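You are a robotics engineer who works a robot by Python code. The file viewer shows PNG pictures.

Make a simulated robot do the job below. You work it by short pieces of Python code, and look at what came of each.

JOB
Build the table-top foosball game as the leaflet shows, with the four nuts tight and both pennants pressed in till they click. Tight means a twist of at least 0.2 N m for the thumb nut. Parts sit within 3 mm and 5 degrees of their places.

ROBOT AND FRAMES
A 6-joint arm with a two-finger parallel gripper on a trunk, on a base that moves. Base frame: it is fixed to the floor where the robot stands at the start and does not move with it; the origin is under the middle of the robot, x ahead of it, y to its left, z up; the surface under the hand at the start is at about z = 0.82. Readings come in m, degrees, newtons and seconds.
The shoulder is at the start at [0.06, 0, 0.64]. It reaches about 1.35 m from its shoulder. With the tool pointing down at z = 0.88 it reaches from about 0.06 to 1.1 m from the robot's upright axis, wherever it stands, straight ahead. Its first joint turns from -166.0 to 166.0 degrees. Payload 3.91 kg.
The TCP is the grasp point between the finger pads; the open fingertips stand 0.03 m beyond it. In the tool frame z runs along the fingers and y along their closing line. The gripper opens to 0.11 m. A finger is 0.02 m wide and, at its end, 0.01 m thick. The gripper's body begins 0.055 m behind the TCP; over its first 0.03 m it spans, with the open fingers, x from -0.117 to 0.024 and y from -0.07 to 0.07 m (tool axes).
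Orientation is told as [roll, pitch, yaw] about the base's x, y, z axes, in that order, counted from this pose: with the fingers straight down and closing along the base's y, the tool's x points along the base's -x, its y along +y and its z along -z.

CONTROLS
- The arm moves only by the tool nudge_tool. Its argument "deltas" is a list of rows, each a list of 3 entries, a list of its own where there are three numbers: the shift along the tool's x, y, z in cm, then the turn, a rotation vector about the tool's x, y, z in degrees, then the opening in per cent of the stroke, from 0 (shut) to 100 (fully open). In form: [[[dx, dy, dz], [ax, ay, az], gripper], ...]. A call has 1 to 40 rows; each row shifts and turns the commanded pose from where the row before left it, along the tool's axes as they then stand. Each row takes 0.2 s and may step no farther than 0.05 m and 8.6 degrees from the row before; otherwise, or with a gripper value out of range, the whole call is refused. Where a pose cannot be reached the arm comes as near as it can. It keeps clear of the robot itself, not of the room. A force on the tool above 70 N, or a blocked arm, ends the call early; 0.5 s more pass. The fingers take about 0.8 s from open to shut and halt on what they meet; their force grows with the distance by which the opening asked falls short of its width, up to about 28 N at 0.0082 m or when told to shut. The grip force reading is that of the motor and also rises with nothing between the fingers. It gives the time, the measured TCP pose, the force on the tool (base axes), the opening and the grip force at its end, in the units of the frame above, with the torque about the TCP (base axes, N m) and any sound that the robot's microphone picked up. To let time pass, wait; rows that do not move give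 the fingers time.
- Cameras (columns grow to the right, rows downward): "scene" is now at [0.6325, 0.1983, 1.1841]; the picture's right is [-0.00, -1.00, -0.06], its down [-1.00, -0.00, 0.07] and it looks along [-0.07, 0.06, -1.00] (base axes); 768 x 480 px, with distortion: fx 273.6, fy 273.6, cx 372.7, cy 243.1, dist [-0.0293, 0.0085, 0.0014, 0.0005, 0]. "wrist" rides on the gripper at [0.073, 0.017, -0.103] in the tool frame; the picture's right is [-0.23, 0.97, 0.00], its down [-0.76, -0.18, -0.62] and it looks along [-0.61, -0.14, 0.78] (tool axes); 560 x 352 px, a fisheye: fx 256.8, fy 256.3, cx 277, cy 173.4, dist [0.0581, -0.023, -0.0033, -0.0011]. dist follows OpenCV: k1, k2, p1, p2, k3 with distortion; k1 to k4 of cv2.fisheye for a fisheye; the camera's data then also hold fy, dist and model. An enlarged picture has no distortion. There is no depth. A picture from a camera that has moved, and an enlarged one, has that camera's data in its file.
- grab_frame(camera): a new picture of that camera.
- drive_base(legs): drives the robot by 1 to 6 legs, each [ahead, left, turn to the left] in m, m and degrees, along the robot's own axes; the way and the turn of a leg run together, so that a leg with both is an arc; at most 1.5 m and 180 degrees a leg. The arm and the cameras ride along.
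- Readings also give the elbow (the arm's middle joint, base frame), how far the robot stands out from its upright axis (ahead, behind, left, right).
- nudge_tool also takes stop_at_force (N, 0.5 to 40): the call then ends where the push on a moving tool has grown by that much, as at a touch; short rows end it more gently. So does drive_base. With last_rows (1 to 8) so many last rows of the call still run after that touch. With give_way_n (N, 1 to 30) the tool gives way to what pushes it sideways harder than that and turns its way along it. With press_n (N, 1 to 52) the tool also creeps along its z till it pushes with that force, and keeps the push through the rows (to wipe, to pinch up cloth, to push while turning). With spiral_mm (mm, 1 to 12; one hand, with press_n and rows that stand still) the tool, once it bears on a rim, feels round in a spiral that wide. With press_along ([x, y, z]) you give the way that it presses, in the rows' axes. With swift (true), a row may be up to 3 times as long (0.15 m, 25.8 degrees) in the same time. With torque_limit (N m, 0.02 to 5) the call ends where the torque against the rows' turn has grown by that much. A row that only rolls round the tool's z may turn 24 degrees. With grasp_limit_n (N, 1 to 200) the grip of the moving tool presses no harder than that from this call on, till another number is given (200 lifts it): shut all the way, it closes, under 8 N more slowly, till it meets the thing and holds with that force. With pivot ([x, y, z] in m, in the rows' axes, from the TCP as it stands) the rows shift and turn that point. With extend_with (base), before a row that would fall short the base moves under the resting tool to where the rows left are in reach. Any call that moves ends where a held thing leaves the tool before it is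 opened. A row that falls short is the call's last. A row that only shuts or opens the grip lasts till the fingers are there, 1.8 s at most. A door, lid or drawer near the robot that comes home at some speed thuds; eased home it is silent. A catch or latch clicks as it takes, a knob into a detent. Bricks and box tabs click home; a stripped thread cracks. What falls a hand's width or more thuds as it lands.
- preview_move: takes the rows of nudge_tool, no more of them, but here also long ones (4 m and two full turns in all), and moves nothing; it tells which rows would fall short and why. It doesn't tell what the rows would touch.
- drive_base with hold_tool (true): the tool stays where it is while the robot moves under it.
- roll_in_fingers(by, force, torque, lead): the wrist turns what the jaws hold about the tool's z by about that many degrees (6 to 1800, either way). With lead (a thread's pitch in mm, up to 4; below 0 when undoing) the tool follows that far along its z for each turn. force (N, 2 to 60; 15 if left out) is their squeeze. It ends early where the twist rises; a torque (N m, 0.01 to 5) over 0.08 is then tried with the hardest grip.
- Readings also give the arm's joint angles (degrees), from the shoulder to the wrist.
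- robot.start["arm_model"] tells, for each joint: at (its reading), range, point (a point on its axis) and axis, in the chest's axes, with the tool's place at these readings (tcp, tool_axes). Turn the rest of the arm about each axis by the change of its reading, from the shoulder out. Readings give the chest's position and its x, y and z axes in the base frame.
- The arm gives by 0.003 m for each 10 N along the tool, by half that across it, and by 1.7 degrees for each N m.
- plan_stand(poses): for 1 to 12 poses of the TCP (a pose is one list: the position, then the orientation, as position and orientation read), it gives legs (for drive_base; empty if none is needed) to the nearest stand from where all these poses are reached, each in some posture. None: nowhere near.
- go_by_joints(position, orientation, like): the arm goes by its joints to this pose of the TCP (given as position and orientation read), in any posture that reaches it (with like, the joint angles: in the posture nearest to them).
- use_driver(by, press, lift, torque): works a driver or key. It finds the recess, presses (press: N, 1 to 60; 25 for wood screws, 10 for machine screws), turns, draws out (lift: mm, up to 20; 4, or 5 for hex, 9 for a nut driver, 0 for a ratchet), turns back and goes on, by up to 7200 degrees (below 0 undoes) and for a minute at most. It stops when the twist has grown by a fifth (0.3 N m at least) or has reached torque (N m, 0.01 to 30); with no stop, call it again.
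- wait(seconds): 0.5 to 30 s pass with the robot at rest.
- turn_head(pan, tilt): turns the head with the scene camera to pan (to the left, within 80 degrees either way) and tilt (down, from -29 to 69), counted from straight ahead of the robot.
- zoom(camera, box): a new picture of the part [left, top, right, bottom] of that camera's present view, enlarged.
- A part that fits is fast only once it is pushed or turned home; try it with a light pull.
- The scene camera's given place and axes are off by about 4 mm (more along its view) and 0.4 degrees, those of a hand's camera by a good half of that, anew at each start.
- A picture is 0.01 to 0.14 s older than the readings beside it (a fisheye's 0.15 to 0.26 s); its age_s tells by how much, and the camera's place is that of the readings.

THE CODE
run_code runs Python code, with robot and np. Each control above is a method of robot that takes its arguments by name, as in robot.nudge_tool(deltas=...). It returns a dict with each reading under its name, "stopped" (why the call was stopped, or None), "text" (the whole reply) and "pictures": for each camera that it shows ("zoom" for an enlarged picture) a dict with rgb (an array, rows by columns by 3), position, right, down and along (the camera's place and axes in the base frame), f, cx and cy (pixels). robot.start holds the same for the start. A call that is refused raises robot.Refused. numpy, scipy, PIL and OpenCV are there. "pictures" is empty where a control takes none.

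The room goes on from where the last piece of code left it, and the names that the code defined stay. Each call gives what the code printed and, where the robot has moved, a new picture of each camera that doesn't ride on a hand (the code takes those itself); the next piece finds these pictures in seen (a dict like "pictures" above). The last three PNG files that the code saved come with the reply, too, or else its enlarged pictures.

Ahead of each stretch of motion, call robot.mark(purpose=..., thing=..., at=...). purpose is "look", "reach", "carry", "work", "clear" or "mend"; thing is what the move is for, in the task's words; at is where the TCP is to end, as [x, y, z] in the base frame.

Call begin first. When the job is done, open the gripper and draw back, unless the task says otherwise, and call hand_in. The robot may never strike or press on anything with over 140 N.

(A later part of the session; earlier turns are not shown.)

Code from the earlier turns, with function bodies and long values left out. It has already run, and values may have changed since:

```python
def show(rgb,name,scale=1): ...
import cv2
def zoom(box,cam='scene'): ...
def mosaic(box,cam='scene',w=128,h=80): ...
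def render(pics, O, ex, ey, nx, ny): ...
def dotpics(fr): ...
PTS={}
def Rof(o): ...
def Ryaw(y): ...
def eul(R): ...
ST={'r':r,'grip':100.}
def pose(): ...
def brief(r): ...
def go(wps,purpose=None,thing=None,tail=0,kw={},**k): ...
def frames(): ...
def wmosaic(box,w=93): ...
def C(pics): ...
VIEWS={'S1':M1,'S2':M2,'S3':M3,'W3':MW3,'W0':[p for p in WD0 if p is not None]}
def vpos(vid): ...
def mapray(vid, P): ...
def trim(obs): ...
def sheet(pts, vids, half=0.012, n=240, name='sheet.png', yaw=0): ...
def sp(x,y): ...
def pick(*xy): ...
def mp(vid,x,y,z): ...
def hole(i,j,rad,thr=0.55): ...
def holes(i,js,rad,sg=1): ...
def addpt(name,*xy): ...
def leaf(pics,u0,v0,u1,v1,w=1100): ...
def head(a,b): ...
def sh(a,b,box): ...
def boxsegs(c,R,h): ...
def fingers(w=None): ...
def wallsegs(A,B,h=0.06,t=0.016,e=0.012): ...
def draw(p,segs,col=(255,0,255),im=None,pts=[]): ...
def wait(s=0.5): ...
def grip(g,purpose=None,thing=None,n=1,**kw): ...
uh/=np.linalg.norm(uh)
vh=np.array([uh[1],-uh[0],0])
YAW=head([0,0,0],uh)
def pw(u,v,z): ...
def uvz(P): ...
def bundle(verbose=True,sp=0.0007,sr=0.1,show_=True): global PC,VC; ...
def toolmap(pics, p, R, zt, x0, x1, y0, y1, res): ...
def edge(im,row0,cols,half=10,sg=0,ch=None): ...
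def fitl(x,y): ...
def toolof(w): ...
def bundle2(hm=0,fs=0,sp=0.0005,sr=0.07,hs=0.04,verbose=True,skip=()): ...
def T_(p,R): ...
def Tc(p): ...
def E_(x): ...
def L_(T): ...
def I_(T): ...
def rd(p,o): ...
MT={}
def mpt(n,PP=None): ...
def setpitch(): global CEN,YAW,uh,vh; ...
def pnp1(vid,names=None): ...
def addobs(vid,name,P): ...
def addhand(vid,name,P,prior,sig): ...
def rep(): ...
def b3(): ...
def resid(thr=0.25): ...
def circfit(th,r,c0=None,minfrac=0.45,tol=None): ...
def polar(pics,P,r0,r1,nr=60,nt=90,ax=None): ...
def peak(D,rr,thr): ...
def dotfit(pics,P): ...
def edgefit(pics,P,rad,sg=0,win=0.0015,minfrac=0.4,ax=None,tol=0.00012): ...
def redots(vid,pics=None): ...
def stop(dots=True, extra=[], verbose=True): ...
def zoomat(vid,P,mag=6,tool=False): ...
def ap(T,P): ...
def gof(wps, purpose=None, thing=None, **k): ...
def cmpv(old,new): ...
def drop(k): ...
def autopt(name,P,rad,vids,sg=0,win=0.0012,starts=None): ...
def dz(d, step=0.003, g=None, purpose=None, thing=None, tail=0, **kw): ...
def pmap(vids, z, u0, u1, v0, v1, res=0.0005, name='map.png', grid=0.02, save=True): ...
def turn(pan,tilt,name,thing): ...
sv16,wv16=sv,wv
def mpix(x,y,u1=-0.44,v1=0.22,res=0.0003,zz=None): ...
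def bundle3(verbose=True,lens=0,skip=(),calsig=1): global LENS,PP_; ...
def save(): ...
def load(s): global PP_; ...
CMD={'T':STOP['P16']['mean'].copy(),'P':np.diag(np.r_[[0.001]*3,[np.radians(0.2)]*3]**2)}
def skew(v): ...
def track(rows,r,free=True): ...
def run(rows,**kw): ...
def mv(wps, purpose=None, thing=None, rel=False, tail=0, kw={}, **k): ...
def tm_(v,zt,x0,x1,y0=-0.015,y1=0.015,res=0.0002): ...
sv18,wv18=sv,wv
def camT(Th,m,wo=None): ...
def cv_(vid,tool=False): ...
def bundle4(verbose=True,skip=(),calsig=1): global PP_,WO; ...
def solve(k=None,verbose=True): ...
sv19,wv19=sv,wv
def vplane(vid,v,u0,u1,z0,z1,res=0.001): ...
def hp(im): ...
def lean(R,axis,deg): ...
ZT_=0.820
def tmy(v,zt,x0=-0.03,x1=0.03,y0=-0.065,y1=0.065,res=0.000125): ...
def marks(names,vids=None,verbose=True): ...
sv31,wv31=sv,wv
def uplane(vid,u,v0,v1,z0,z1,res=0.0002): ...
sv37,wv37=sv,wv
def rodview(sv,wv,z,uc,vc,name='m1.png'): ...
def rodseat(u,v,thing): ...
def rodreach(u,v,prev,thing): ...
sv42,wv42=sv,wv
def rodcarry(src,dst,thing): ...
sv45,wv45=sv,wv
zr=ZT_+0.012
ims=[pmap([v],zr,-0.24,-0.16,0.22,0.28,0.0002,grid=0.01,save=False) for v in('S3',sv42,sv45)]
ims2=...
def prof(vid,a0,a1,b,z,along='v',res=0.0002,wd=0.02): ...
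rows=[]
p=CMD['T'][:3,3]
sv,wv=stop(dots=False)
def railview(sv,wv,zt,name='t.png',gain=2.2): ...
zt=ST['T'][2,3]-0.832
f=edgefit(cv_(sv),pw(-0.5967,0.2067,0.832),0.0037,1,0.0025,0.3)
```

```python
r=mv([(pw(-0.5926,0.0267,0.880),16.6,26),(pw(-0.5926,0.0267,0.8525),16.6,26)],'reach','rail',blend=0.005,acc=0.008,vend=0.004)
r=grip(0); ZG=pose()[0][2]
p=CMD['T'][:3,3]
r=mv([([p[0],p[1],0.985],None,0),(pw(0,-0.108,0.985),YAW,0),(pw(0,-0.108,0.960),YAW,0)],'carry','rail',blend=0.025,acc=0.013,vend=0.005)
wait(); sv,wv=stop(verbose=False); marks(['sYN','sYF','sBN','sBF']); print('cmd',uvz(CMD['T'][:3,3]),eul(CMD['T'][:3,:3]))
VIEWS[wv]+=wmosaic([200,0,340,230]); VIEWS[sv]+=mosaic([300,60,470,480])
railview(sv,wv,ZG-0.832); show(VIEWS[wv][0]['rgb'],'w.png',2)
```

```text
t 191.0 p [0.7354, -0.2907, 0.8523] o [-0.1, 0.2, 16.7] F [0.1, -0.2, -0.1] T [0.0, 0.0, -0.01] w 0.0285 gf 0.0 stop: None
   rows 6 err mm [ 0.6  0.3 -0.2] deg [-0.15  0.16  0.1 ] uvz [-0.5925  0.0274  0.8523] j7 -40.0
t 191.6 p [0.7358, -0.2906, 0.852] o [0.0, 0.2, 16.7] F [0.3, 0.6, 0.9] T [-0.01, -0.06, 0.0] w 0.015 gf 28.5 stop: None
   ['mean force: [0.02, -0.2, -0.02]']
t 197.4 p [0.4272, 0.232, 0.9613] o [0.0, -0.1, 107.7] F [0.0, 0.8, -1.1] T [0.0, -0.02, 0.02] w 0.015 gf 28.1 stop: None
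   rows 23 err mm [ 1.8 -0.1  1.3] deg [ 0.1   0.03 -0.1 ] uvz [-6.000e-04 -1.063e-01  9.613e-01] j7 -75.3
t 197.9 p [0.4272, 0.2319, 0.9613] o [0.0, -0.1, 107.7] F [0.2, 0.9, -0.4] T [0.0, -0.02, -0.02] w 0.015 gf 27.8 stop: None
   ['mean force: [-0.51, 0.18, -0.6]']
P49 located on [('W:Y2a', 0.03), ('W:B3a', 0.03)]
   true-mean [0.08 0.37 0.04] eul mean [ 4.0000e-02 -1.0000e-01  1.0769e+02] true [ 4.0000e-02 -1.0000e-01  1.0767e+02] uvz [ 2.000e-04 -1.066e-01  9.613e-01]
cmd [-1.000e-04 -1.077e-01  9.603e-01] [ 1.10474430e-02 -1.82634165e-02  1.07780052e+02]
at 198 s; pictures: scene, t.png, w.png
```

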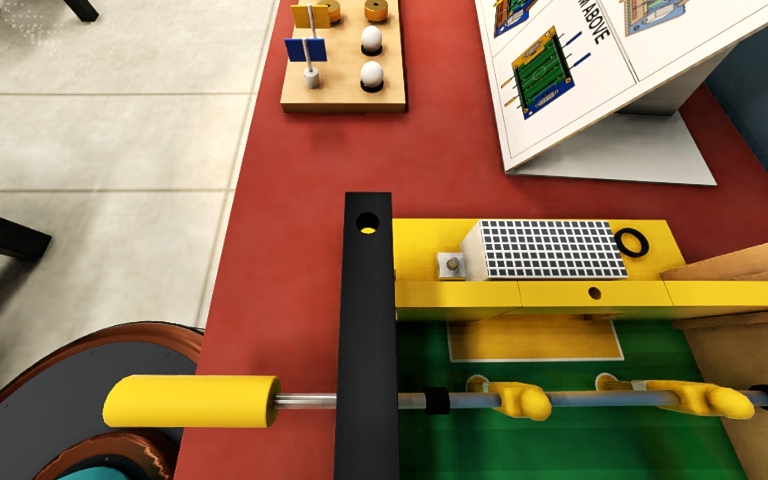

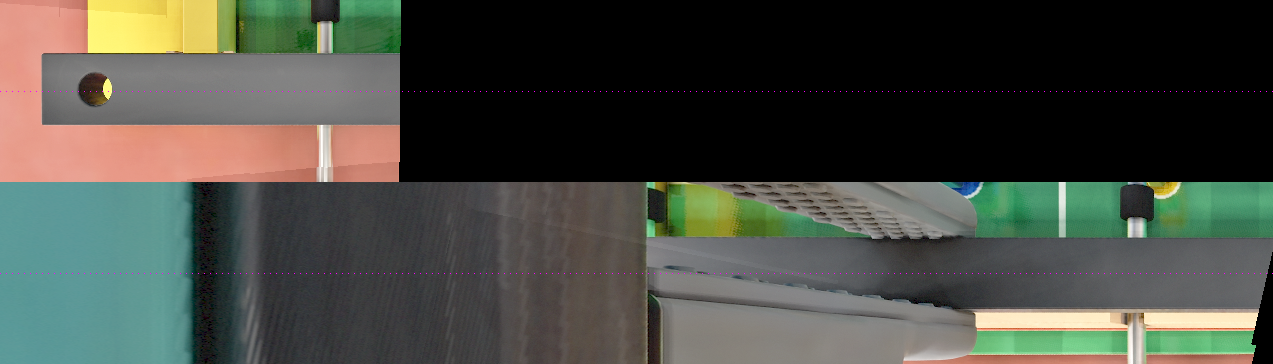

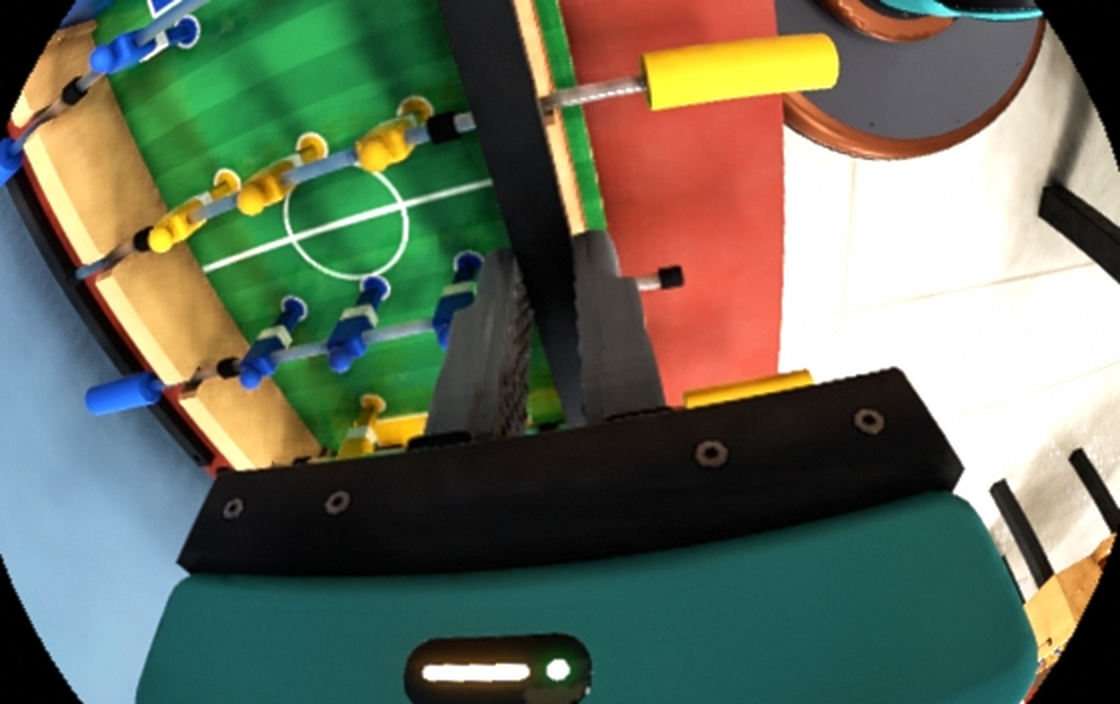

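```python
print({k:np.round(uvz(v),4) if True else 0 for k,v in PTS.items()})
s,w=frames(); show(s['rgb'],'a.png',1.5); show(w['rgb'],'b.png',2)
railview(sv,wv,0.020)
```

```text
{'LwA': array([ 0.2754, -0.0191,  0.8783]), 'LwB': array([ 0.6352, -0.0213,  0.8784]), 'sYF': array([0.18  , 0.108 , 0.9205]), 'sYN': array([ 0.18  , -0.108 ,  0.9205]), 'sBF': array([-0.18  ,  0.108 ,  0.9205]), 'nut0': array([ 0.4998, -0.0982,  0.8466]), 'nut1': array([ 0.4963, -0.1518,  0.8466]), 'nut2': array([ 0.5592, -0.1677,  0.8465]), 'nut3': array([ 0.5662, -0.1104,  0.8467]), 'sBN': array([-0.18  , -0.108 ,  0.9205]), 'hHole': array([-0.0359, -0.7553, -0.0072]), 'hNot': array([-0.052 , -0.7053, -0.0071]), 'hNot2': array([-0.1048, -0.5407, -0.0074]), 'pYF': array([0.1971, 0.0491, 0.8497]), 'pYN': array([ 0.197 , -0.0489,  0.8502]), 'pBF': array([-0.1969,  0.0488,  0.85  ]), 'pBN': array([-0.1968, -0.0491,  0.8501]), 'RwF': array([-0.5272,  0.1893,  0.8779]), 'be1': array([-0.5511,  0.0586,  0.8781]), 'be2': array([-0.563 ,  0.0587,  0.878 ]), 'rw1': array([-0.5193,  0.2012,  0.8779]), 'rw2': array([-0.5353,  0.2011,  0.878 ]), 'yeH': array([0.1363, 0.2069, 0.8781]), 'yH': array([1.656e-01, 3.000e-04, 8.963e-01]), 'bH': array([-1.649e-01,  1.000e-04,  8.963e-01])}
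at 198 s; pictures: a.png, b.png, t.png
```

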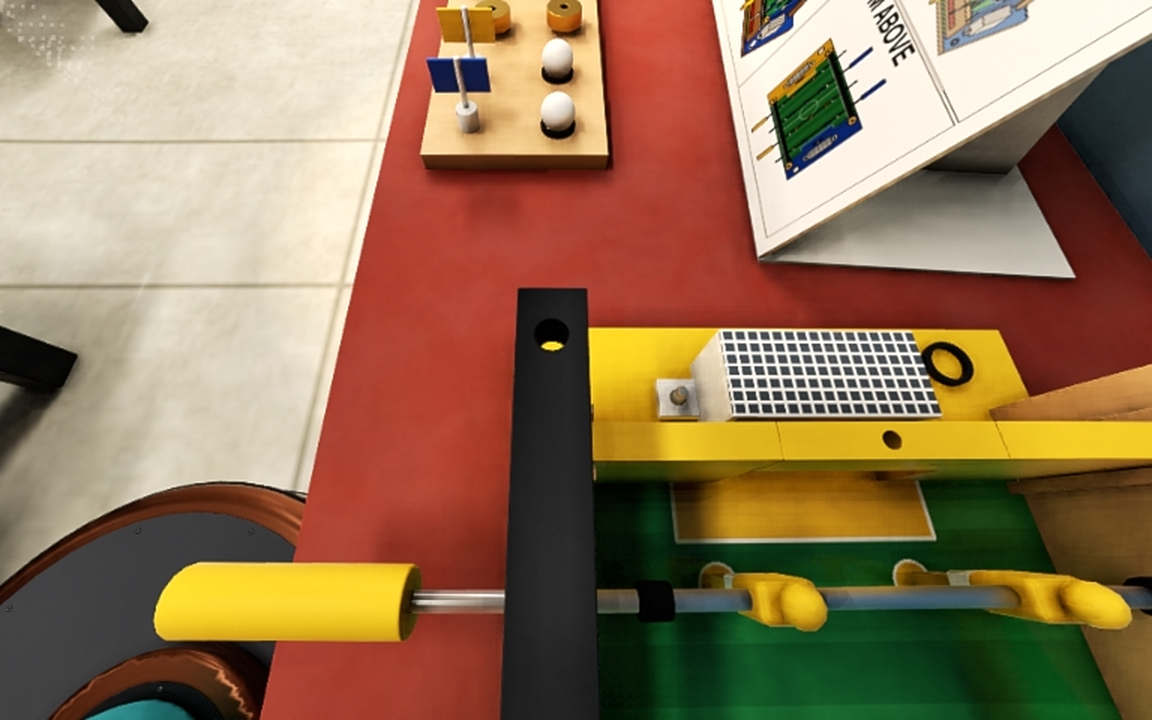

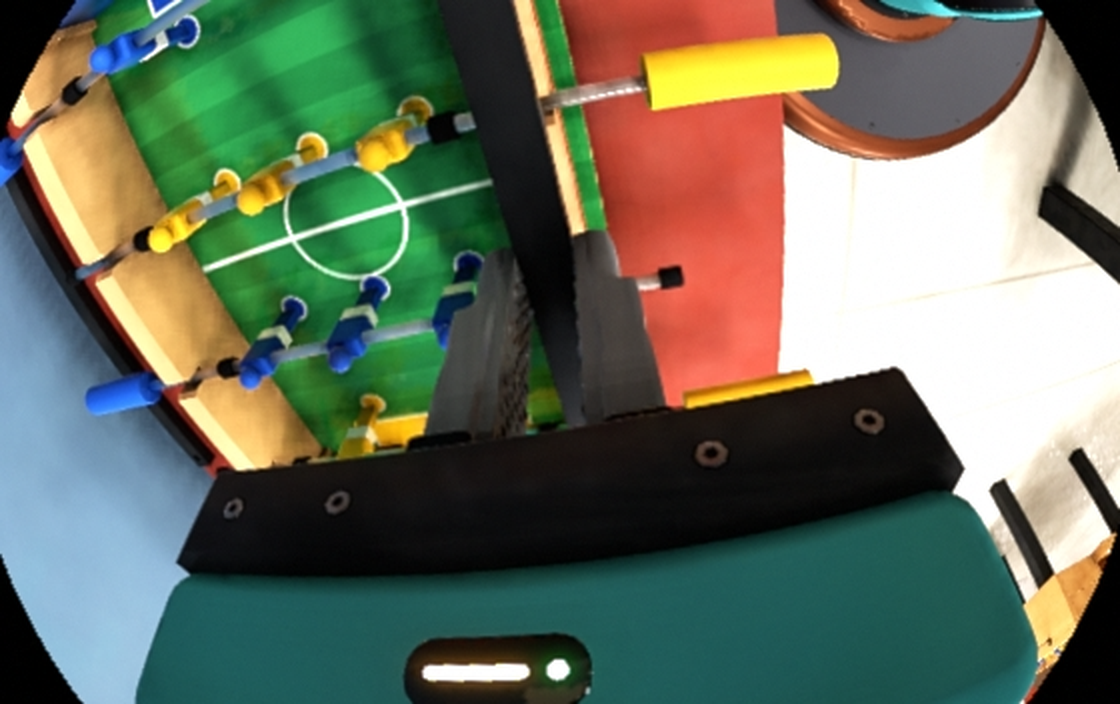

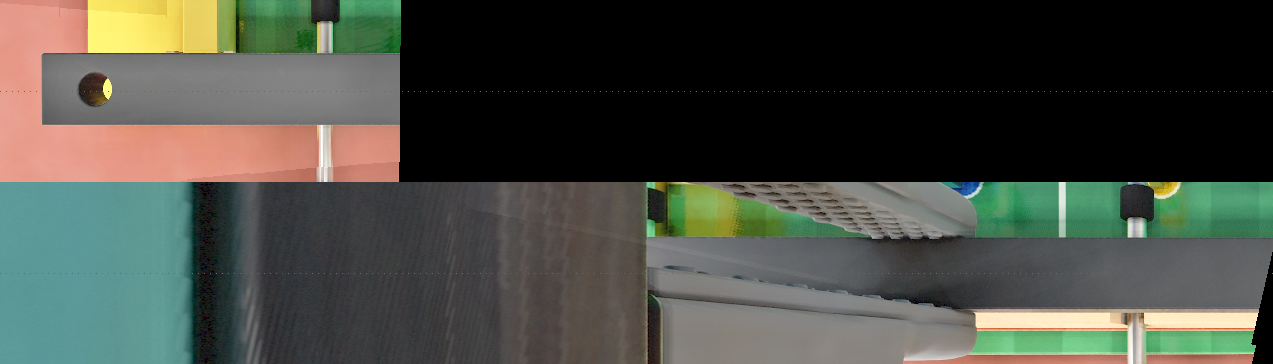

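```python
r=mv([(pw(0.0008,-0.1082,0.9548),YAW,0),(pw(0.0008,-0.1082,0.9455),YAW,0)],'carry','black rail',kw=dict(stop_at_force=5),v=0.006)
```

```text
t 199.0 p [0.4245, 0.2322, 0.9459] o [0.0, -0.1, 107.7] F [1.0, -0.6, -0.1] T [0.01, -0.06, 0.01] w 0.015 gf 28.2 stop: None
   rows 3 err mm [-0.5 -0.6  0.4] deg [ 0.1   0.03 -0.1 ] uvz [ 4.000e-04 -1.088e-01  9.459e-01] j7 -75.2
at 199 s; pictures: scene
```

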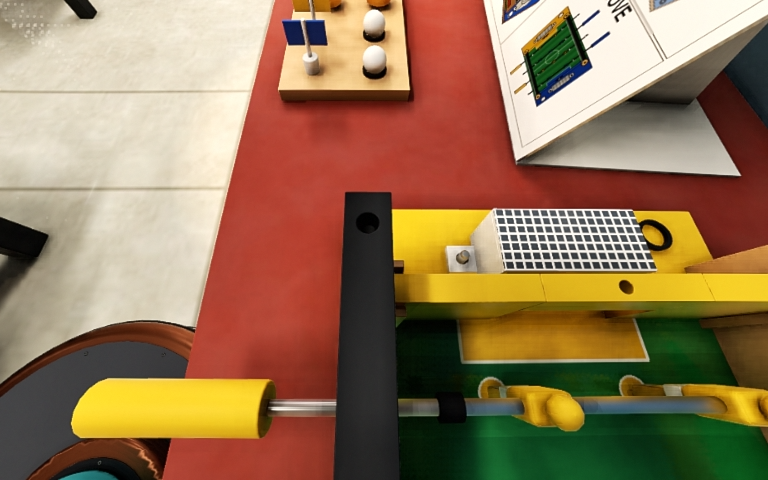

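```python
r=mv([(pw(0.0008,-0.1080,0.9270),YAW,0)],'carry','black rail',kw=dict(stop_at_force=6),v=0.005,vend=0.002)
sv,wv=stop(); 
VIEWS[sv]+=mosaic([300,170,440,330]); railview(sv,wv,0.020)
show(VIEWS[wv][0]['rgb'],'b.png',2)
```

```text
t 200.3 p [0.4247, 0.2312, 0.9284] o [0.0, 0.1, 107.7] F [0.3, -0.5, 1.1] T [-0.28, -0.05, -0.03] w 0.015 gf 28.2 stop: None
   rows 5 err mm [-0.5 -1.6  1.4] deg [-0.1  -0.03 -0.1 ] uvz [-6.000e-04 -1.089e-01  9.284e-01] j7 -75.1
P50 located on [('W:Y2a', 0.12), ('W:B3a', 0.03), ('W:B2a', 0.08), ('W:B2b', 0.03)]
   true-mean [0.07 1.02 1.45] eul mean [4.0000e-02 1.3000e-01 1.0773e+02] true [3.0000e-02 5.0000e-02 1.0761e+02] uvz [ 0.001  -0.108   0.9301]
at 200 s; pictures: scene, t.png, b.png
```

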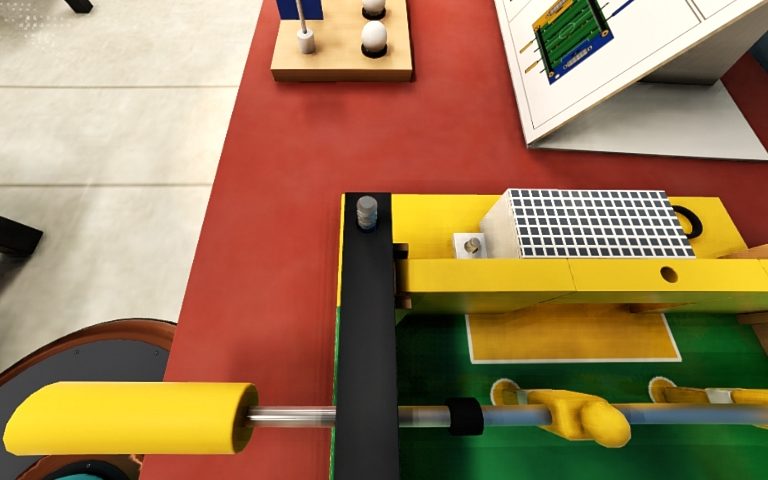

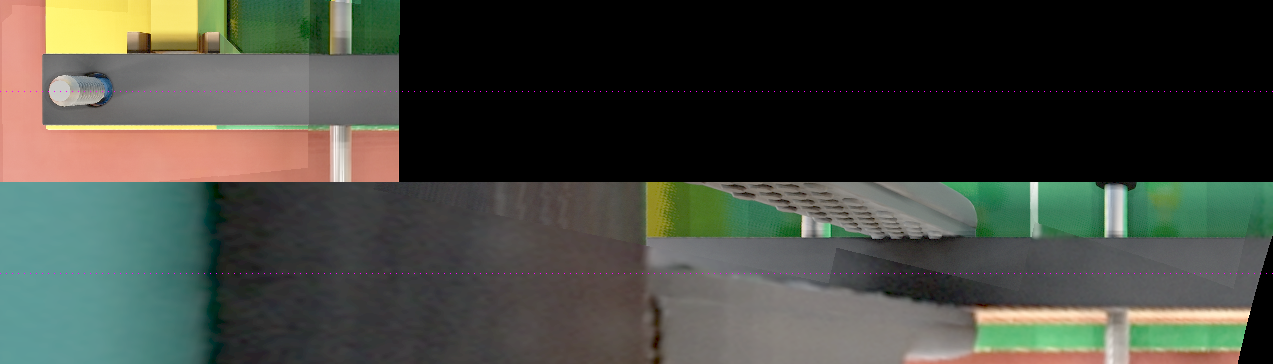

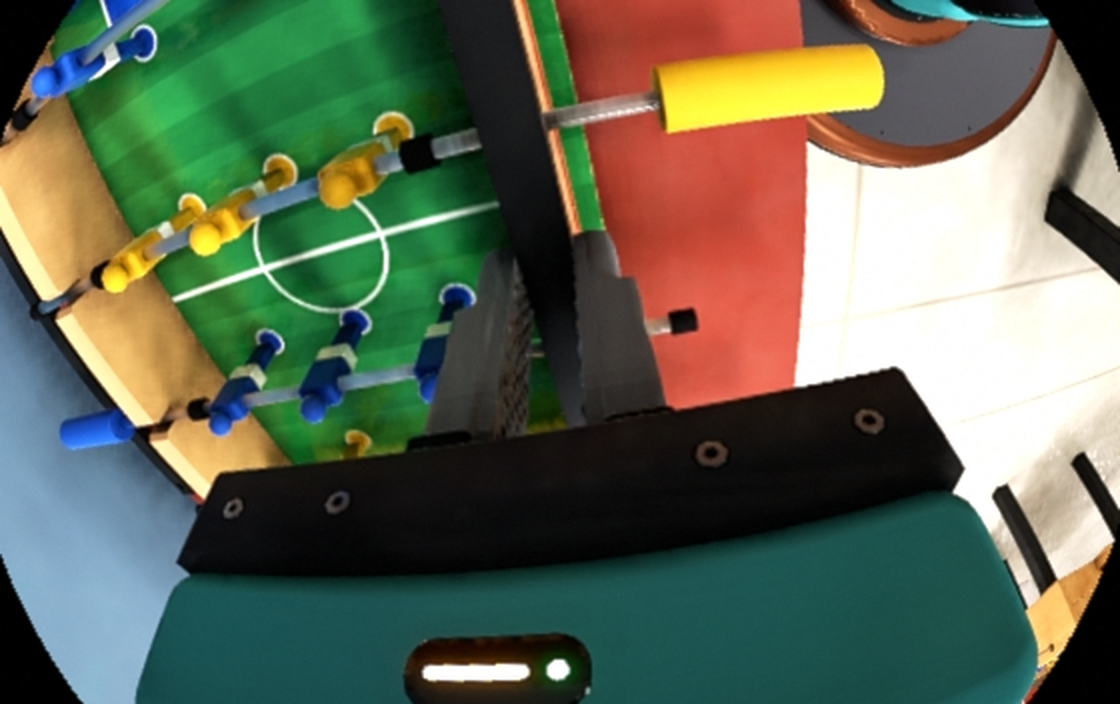

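```python
r=dz(-0.002,step=0.001,purpose='carry',thing='black rail',tail=2,stop_at_force=8)
sv,wv=stop(); VIEWS[sv]+=mosaic([300,170,440,330])
VIEWS[wv]+=wmosaic([230,0,330,130])
print(uvz(CMD['T'][:3,3]))
z=zoom([240,0,330,130],'wrist'); show(z['rgb'],'b.png'); z=zoom([310,175,438,320]); show(z['rgb'],'a.png')
```

```text
t 201.2 p [0.4247, 0.231, 0.9283] o [0.0, 0.0, 107.7] F [-0.5, -0.2, 5.3] T [-0.14, -0.01, 0.06] w 0.015 gf 27.5 stop: None
   ['mean force: [0.15, 0.65, 5.64]']
P51 located on [('W:Y2a', 0.01), ('W:B3a', 0.02), ('W:B2a', 0.05), ('W:B2b', 0.03)]
   true-mean [0.08 0.42 0.28] eul mean [4.0000e-02 4.0000e-02 1.0772e+02] true [3.000e-02 4.000e-02 1.077e+02] uvz [ 3.000e-04 -1.082e-01  9.289e-01]
[ 8.00e-04 -1.08e-01  9.25e-01]
at 201 s; pictures: scene, b.png, a.png
```

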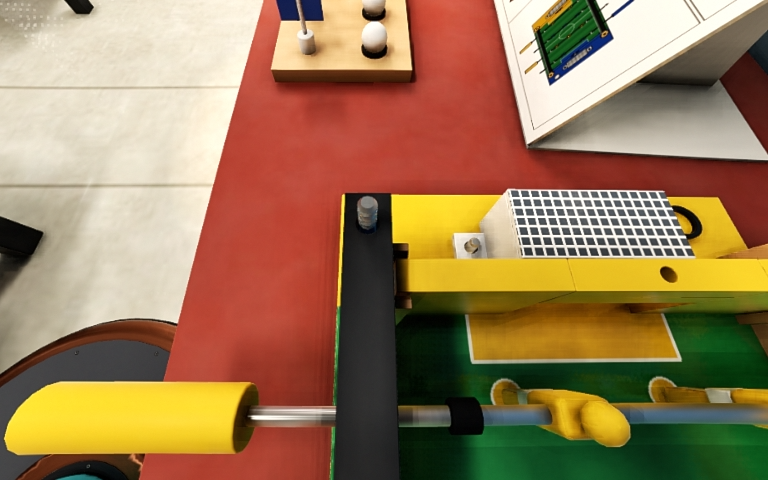

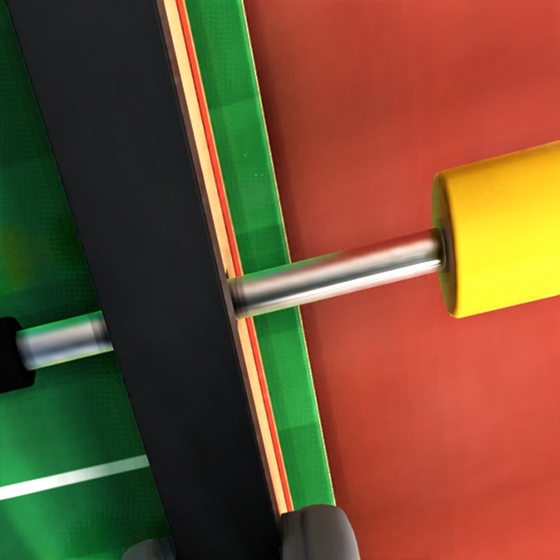

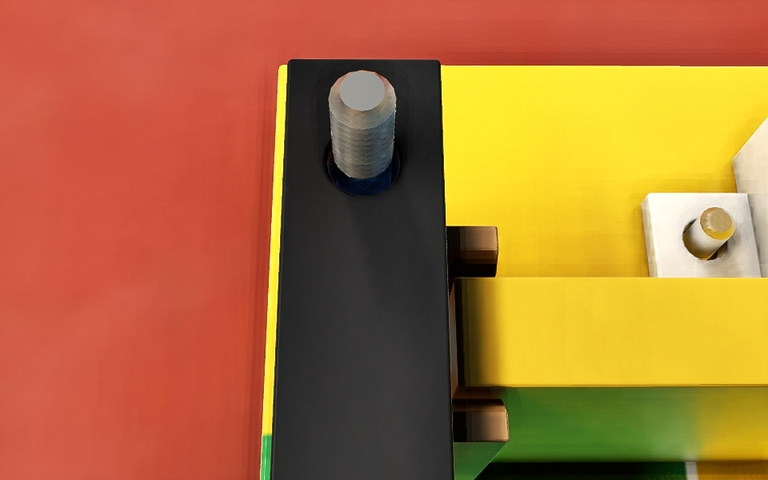

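```python
r=grip(25,'clear','black rail')
R1=lean(Ryaw(YAW),uh,-3)
print('tool z in uv',R1[:,2]@uh,R1[:,2]@vh)
r=mv([(pw(0.0005,-0.108,0.975),YAW,30),(pw(-0.02,0.15,0.975),R1,78),(pw(-0.0245,0.200,0.940),R1,78)],'reach','black rail',blend=0.02)
wait(); sv,wv=stop()
show(VIEWS[wv][0]['rgb'],'b.png',2)
```

```text
t 202.2 p [0.4247, 0.231, 0.9282] o [0.1, 0.0, 107.7] F [-0.4, 0.0, 0.3] T [0.01, 0.0, -0.01] w 0.0279 gf 0.0 stop: None
   ['mean force: [0.24, -0.32, 0.26]']
tool z in uv -1.734723475976807e-18 0.052335956242943835
t 205.0 p [0.7248, 0.3004, 0.9398] o [-2.8, -0.2, 107.7] F [0.4, 0.3, 0.0] T [-0.03, 0.02, -0.03] w 0.0857 gf 0.1 stop: None
   rows 11 err mm [-1.4 -2.5 -0.2] deg [ 0.13  0.25 -0.1 ] uvz [-0.0264  0.1979  0.9398] j7 -83.3
t 205.5 p [0.7248, 0.3002, 0.9397] o [-2.9, -0.2, 107.7] F [0.2, 0.5, -0.2] T [0.04, 0.02, 0.0] w 0.0857 gf 0.1 stop: None
   ['mean force: [-0.19, -0.01, 0.2]']
P52 located on [('W:Y2b', 0.06), ('W:B3a', 0.02), ('W:B3c', 0.06), ('W:Y3a', 0.04), ('W:Y3c', 0.05)]
   true-mean [-0.16  0.88 -0.09] eul mean [ -2.78  -0.19 107.73] true [ -2.8   -0.22 107.67] uvz [-0.0261  0.199   0.9402]
at 205 s; pictures: scene, b.png
```

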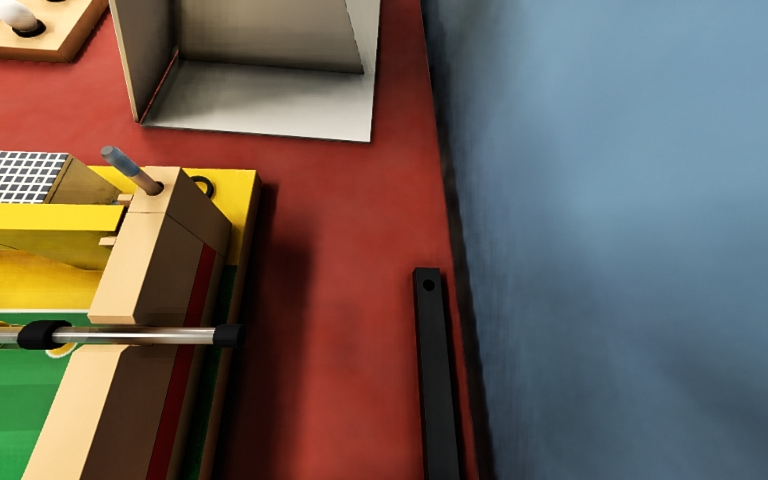

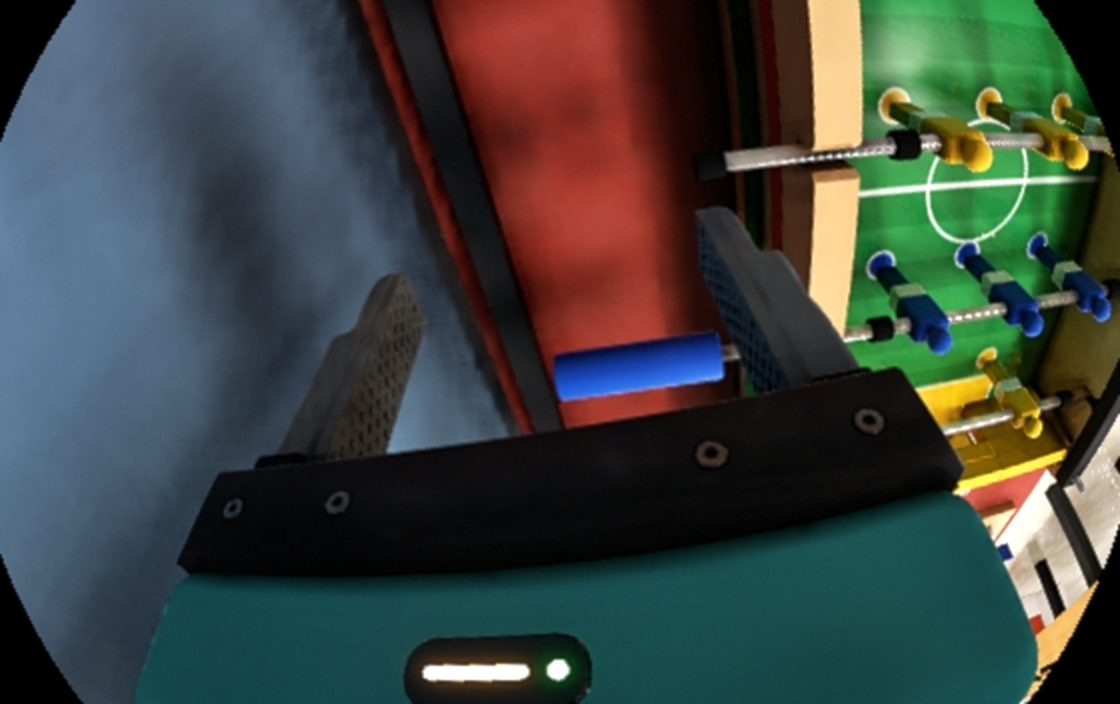

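```python
marks(['sYF'])
VIEWS[sv]+=mosaic([380,240,520,480]); VIEWS[wv]+=wmosaic([160,0,380,230])
a=pmap([sv],0.832,-0.12,0.20,0.20,0.30,0.00025,save=False); b=pmap([wv],0.832,-0.12,0.20,0.20,0.30,0.00025,save=False)
im=np.vstack([a,b]).astype(float); show((255*(im/255)**(1/1.8)).astype(np.uint8),'a.png')
a=pmap([wv],0.8847,-0.10,0.10,0.10,0.24,0.00025,'b.png')
f=edgefit(cv_(sv),pw(0.1542,0.2435,0.832),0.0036,0,0.0015); print(f and (uvz(f[0]),f[1:]))
```

```text
P52 located on [('W:Y2b', 0.11), ('W:B3a', 0.15), ('W:B3c', 0.12), ('W:Y3a', 0.03), ('W:Y3c', 0.13), ('S:sYF', 0.15)]
   true-mean [-0.3   0.57  0.43] eul mean [ -2.78  -0.19 107.73] true [ -2.95  -0.33 107.68] uvz [-0.0264  0.1988  0.9407]
(array([0.1549, 0.244 , 0.832 ]), (np.float64(0.0036769014173621928), np.float64(0.7333333333333333), np.float64(4.819387270317999e-05)))
at 205 s; pictures: a.png, b.png
```

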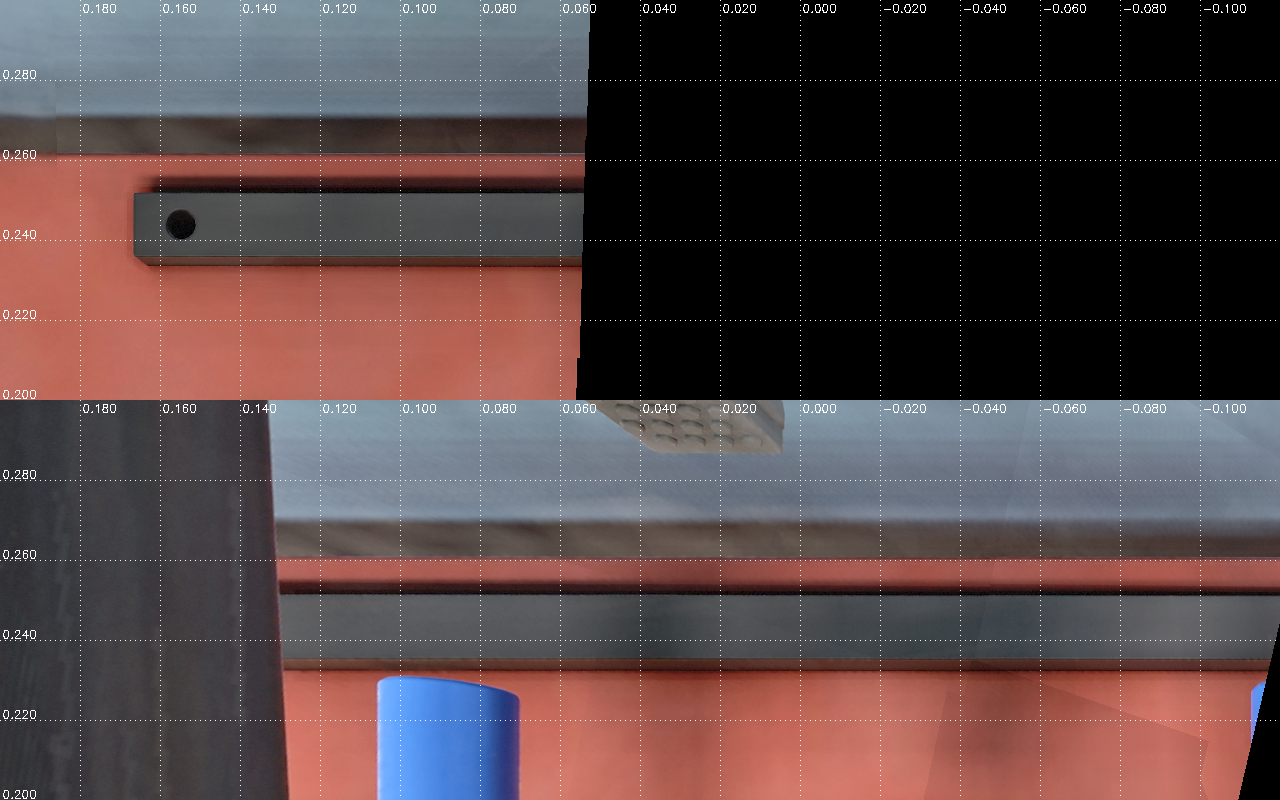

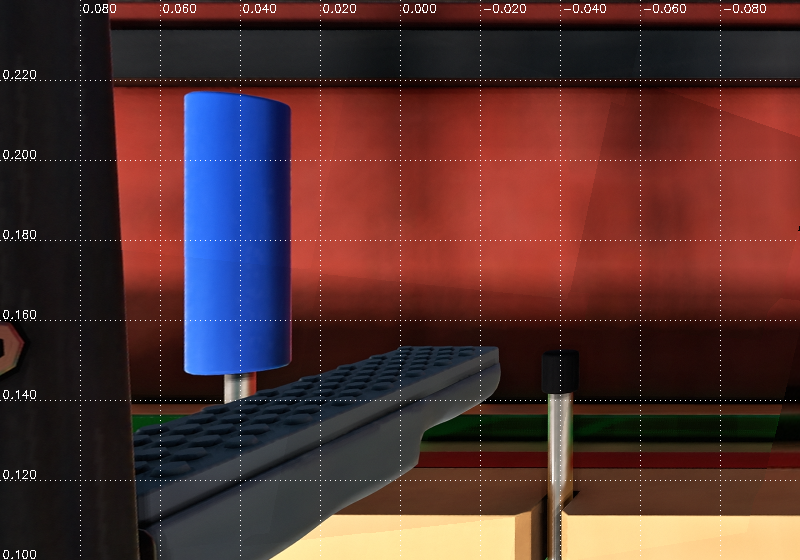

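```python
print(uvz(CMD['T'][:3,3]),eul(CMD['T'][:3,:3]))
r=mv([(pw(-0.0205,0.2085,0.918),R1,84),(pw(-0.0205,0.2085,0.868),R1,84)],'reach','black rail',blend=0.006,kw=dict(stop_at_force=6),v=0.02)
wait(); sv,wv=stop(); marks(['sYF'])
VIEWS[wv]+=wmosaic([140,100,260,230])
show(VIEWS[wv][0]['rgb'],'b.png',2); z=zoom([150,100,270,220],'wrist'); show((255*(z['rgb']/255)**0.6).astype(np.uint8),'a.png')
```

```text
[-0.0248  0.1996  0.94  ] [-2.98798321e+00 -1.10173238e-02  1.07792492e+02]
t 208.9 p [0.734, 0.3101, 0.8686] o [-2.7, 0.0, 107.7] F [0.7, 0.1, 0.1] T [0.01, -0.02, 0.0] w 0.0927 gf 0.1 stop: None
   rows 5 err mm [1.  0.8 0.6] deg [-0.09  0.29 -0.1 ] uvz [-0.02    0.2097  0.8686] j7 -82.8
t 209.4 p [0.734, 0.31, 0.8684] o [-2.7, 0.0, 107.7] F [0.5, -0.4, 0.0] T [0.02, 0.02, -0.06] w 0.0927 gf 0.0 stop: None
   ['mean force: [0.35, 0.03, 0.18]']
   true-mean [0. 0. 0.] eul mean [-2.6200e+00 -8.0000e-02  1.0771e+02] true [-2.6200e+00 -8.0000e-02  1.0771e+02] uvz [-0.0197  0.2094  0.8684]
   true-mean [0. 0. 0.] eul mean [-2.6200e+00 -8.0000e-02  1.0771e+02] true [-2.6200e+00 -8.0000e-02  1.0771e+02] uvz [-0.0197  0.2094  0.8684]
at 209 s; pictures: scene, b.png, a.png
```

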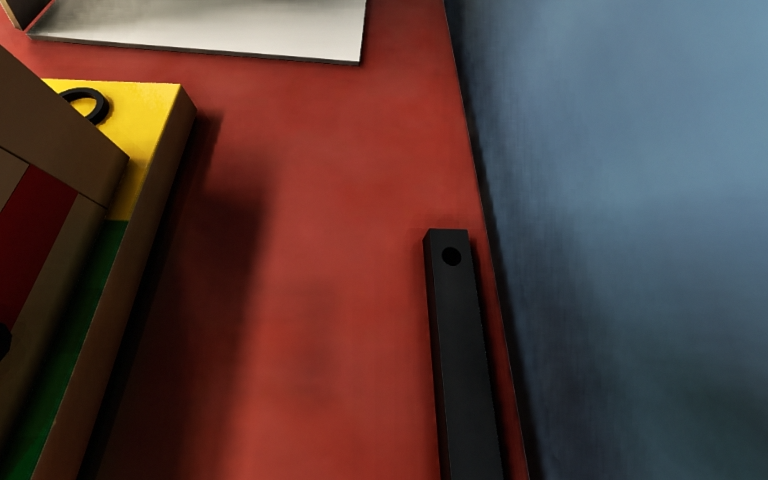

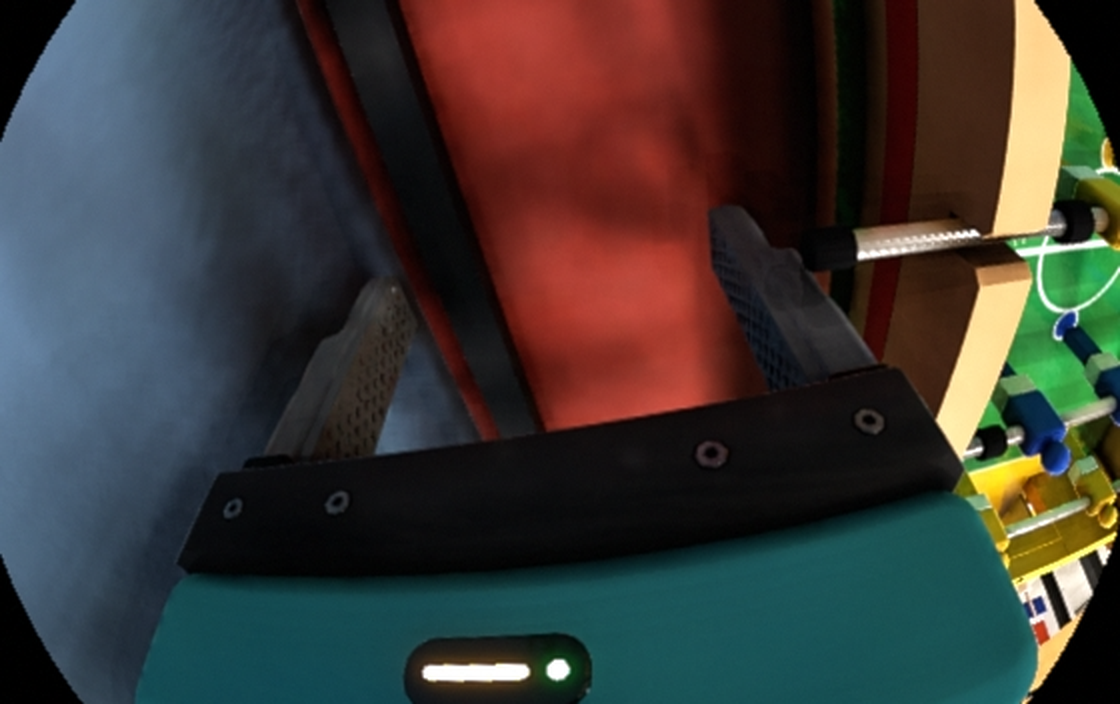

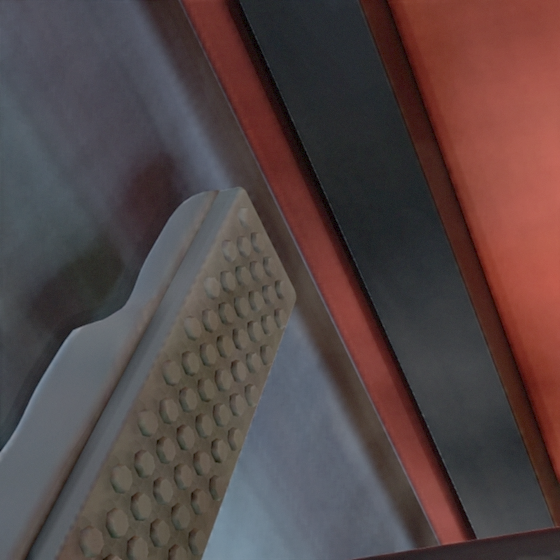

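```python
f=edgefit(cv_(sv)+[],pw(0.1549,0.244,0.832),0.0036,0,0.002); print(f and (uvz(f[0]),f[1:]))
r=mv([(pw(-0.0205,0.2080,0.8548),R1,84)],'reach','black rail',kw=dict(stop_at_force=5),v=0.008)
if not r['stopped']:
    robot.mark(purpose='reach',thing='black rail',at=pw(-0.0205,0.208,0.8526).round(4).tolist())
    d=(CMD['T'][:3,:3].T@np.array([0,0,-0.0022])*100/7).tolist()
    rows=[[d,[0,0,0],float(g)] for g in np.linspace(75,18,7)]+[[[0,0,0],[0,0,0],0.0]]
    r=run(rows)
wait(); sv,wv=stop(); VIEWS[sv]+=mosaic([300,170,440,480]); VIEWS[wv]+=wmosaic([210,0,330,200])
railview(sv,wv,0.0205); show(VIEWS[wv][0]['rgb'],'b.png',2)
```

```text
(array([0.1546, 0.2434, 0.832 ]), (np.float64(0.0037852656862500875), np.float64(0.8777777777777778), np.float64(5.65470732952052e-05)))
t 210.6 p [0.7313, 0.3092, 0.8554] o [-3.0, -0.2, 107.7] F [-0.2, -0.2, -0.1] T [0.03, -0.03, -0.02] w 0.0927 gf 0.0 stop: None
   rows 2 err mm [-1.3  0.1  0.6] deg [ 0.19  0.06 -0.1 ] uvz [-0.0201  0.2068  0.8554] j7 -82.7
t 213.8 p [0.734, 0.3087, 0.8522] o [-2.9, 0.1, 107.7] F [-0.5, 0.4, -1.2] T [-0.11, -0.01, -0.01] w 0.0153 gf 27.6 stop: None
t 214.3 p [0.7313, 0.3083, 0.8523] o [-2.9, 0.1, 107.7] F [0.0, -0.3, -0.7] T [-0.01, 0.0, -0.02] w 0.0153 gf 27.8 stop: None
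   ['mean force: [0.04, -0.03, 0.29]']
P54 located on [('W:B3b', 0.01)]
   true-mean [ 0.45  0.97 -0.25] eul mean [ -2.91   0.13 107.68] true [ -2.92   0.12 107.63] uvz [-0.0207  0.2081  0.8527]
at 214 s; pictures: scene, t.png, b.png
```

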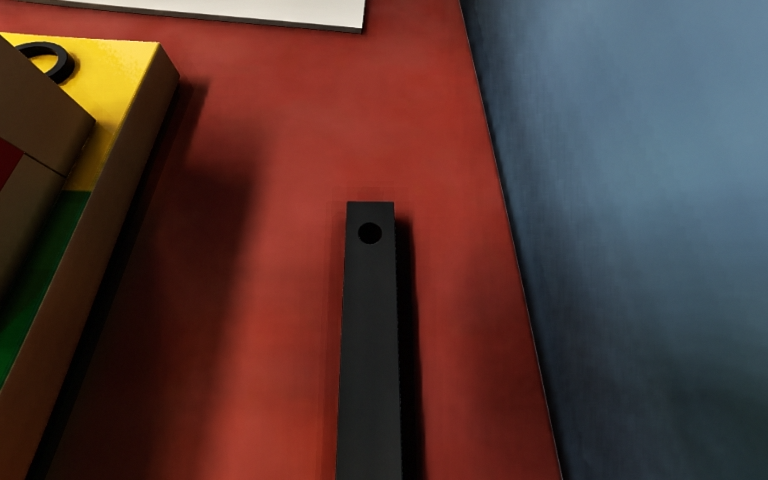

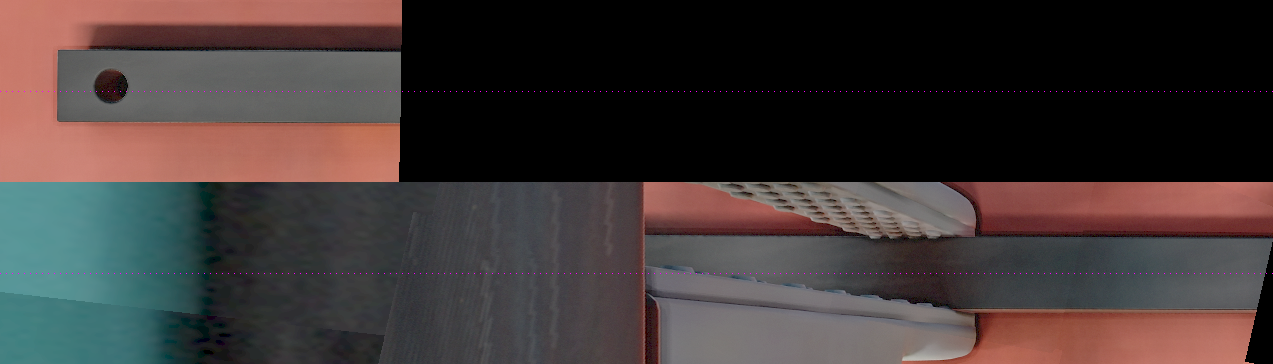

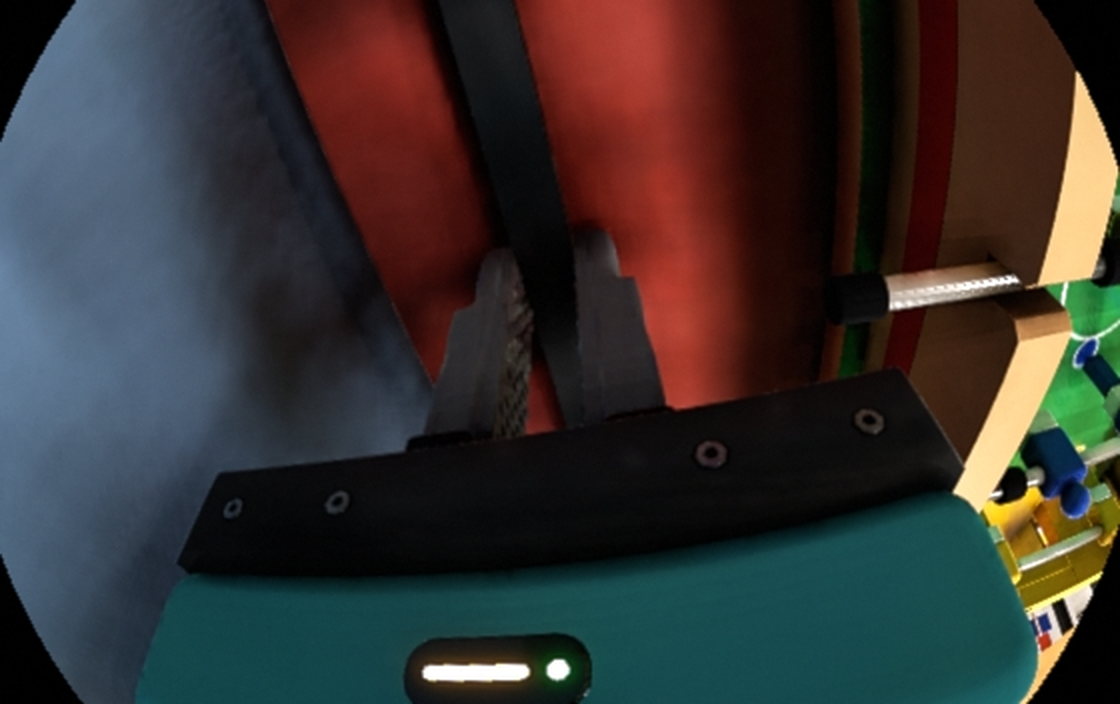

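```python
Rl_=lambda a: lean(Ryaw(YAW),uh,-a)
r=mv([(pw(-0.0205,0.2090,0.868),Rl_(4),0),(pw(-0.0205,0.2265,0.880),Rl_(14),0),(pw(-0.0205,0.2265,0.938),Rl_(14),0),(pw(-0.01,0.185,0.965),Rl_(4),0),(pw(0.0044,0.108,0.9608),Rl_(0),0)],'carry','black rail',blend=0.005,v=0.018,w=3.2,acc=0.009)
wait(); sv,wv=stop(); VIEWS[sv]+=mosaic([300,170,440,480]); VIEWS[wv]+=wmosaic([210,0,330,200])
marks(['sYN','pYN','pYF'],[sv])
railview(sv,wv,0.0205); show(VIEWS[wv][0]['rgb'],'b.png',2)
```

```text
t 218.0 p [0.6296, 0.3019, 0.9616] o [-0.3, 0.1, 107.8] F [-0.1, -0.2, -0.1] T [0.0, 0.01, 0.0] w 0.0153 gf 27.8 stop: None
   rows 16 err mm [-0.1 -0.4  0.8] deg [-0.   -0.32  0.  ] uvz [0.0041 0.1078 0.9616] j7 -79.7
t 218.5 p [0.6295, 0.302, 0.9616] o [-0.3, 0.1, 107.8] F [0.0, -0.1, -0.2] T [0.01, 0.0, 0.0] w 0.0153 gf 27.9 stop: None
   ['mean force: [0.05, -0.27, -0.36]']
P55 located on [('W:Y2a', 0.01), ('W:Y2b', 0.04), ('W:B3c', 0.02)]
   true-mean [ 0.04  0.48 -0.16] eul mean [ -0.18   0.11 107.74] true [ -0.19   0.12 107.71] uvz [0.0049 0.1086 0.9614]
P55 located on [('W:Y2a', 0.01), ('W:Y2b', 0.04), ('W:B3c', 0.02)]
   true-mean [ 0.04  0.48 -0.16] eul mean [ -0.18   0.11 107.74] true [ -0.19   0.12 107.71] uvz [0.0049 0.1086 0.9614]
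at 219 s; pictures: scene, t.png, b.png
```

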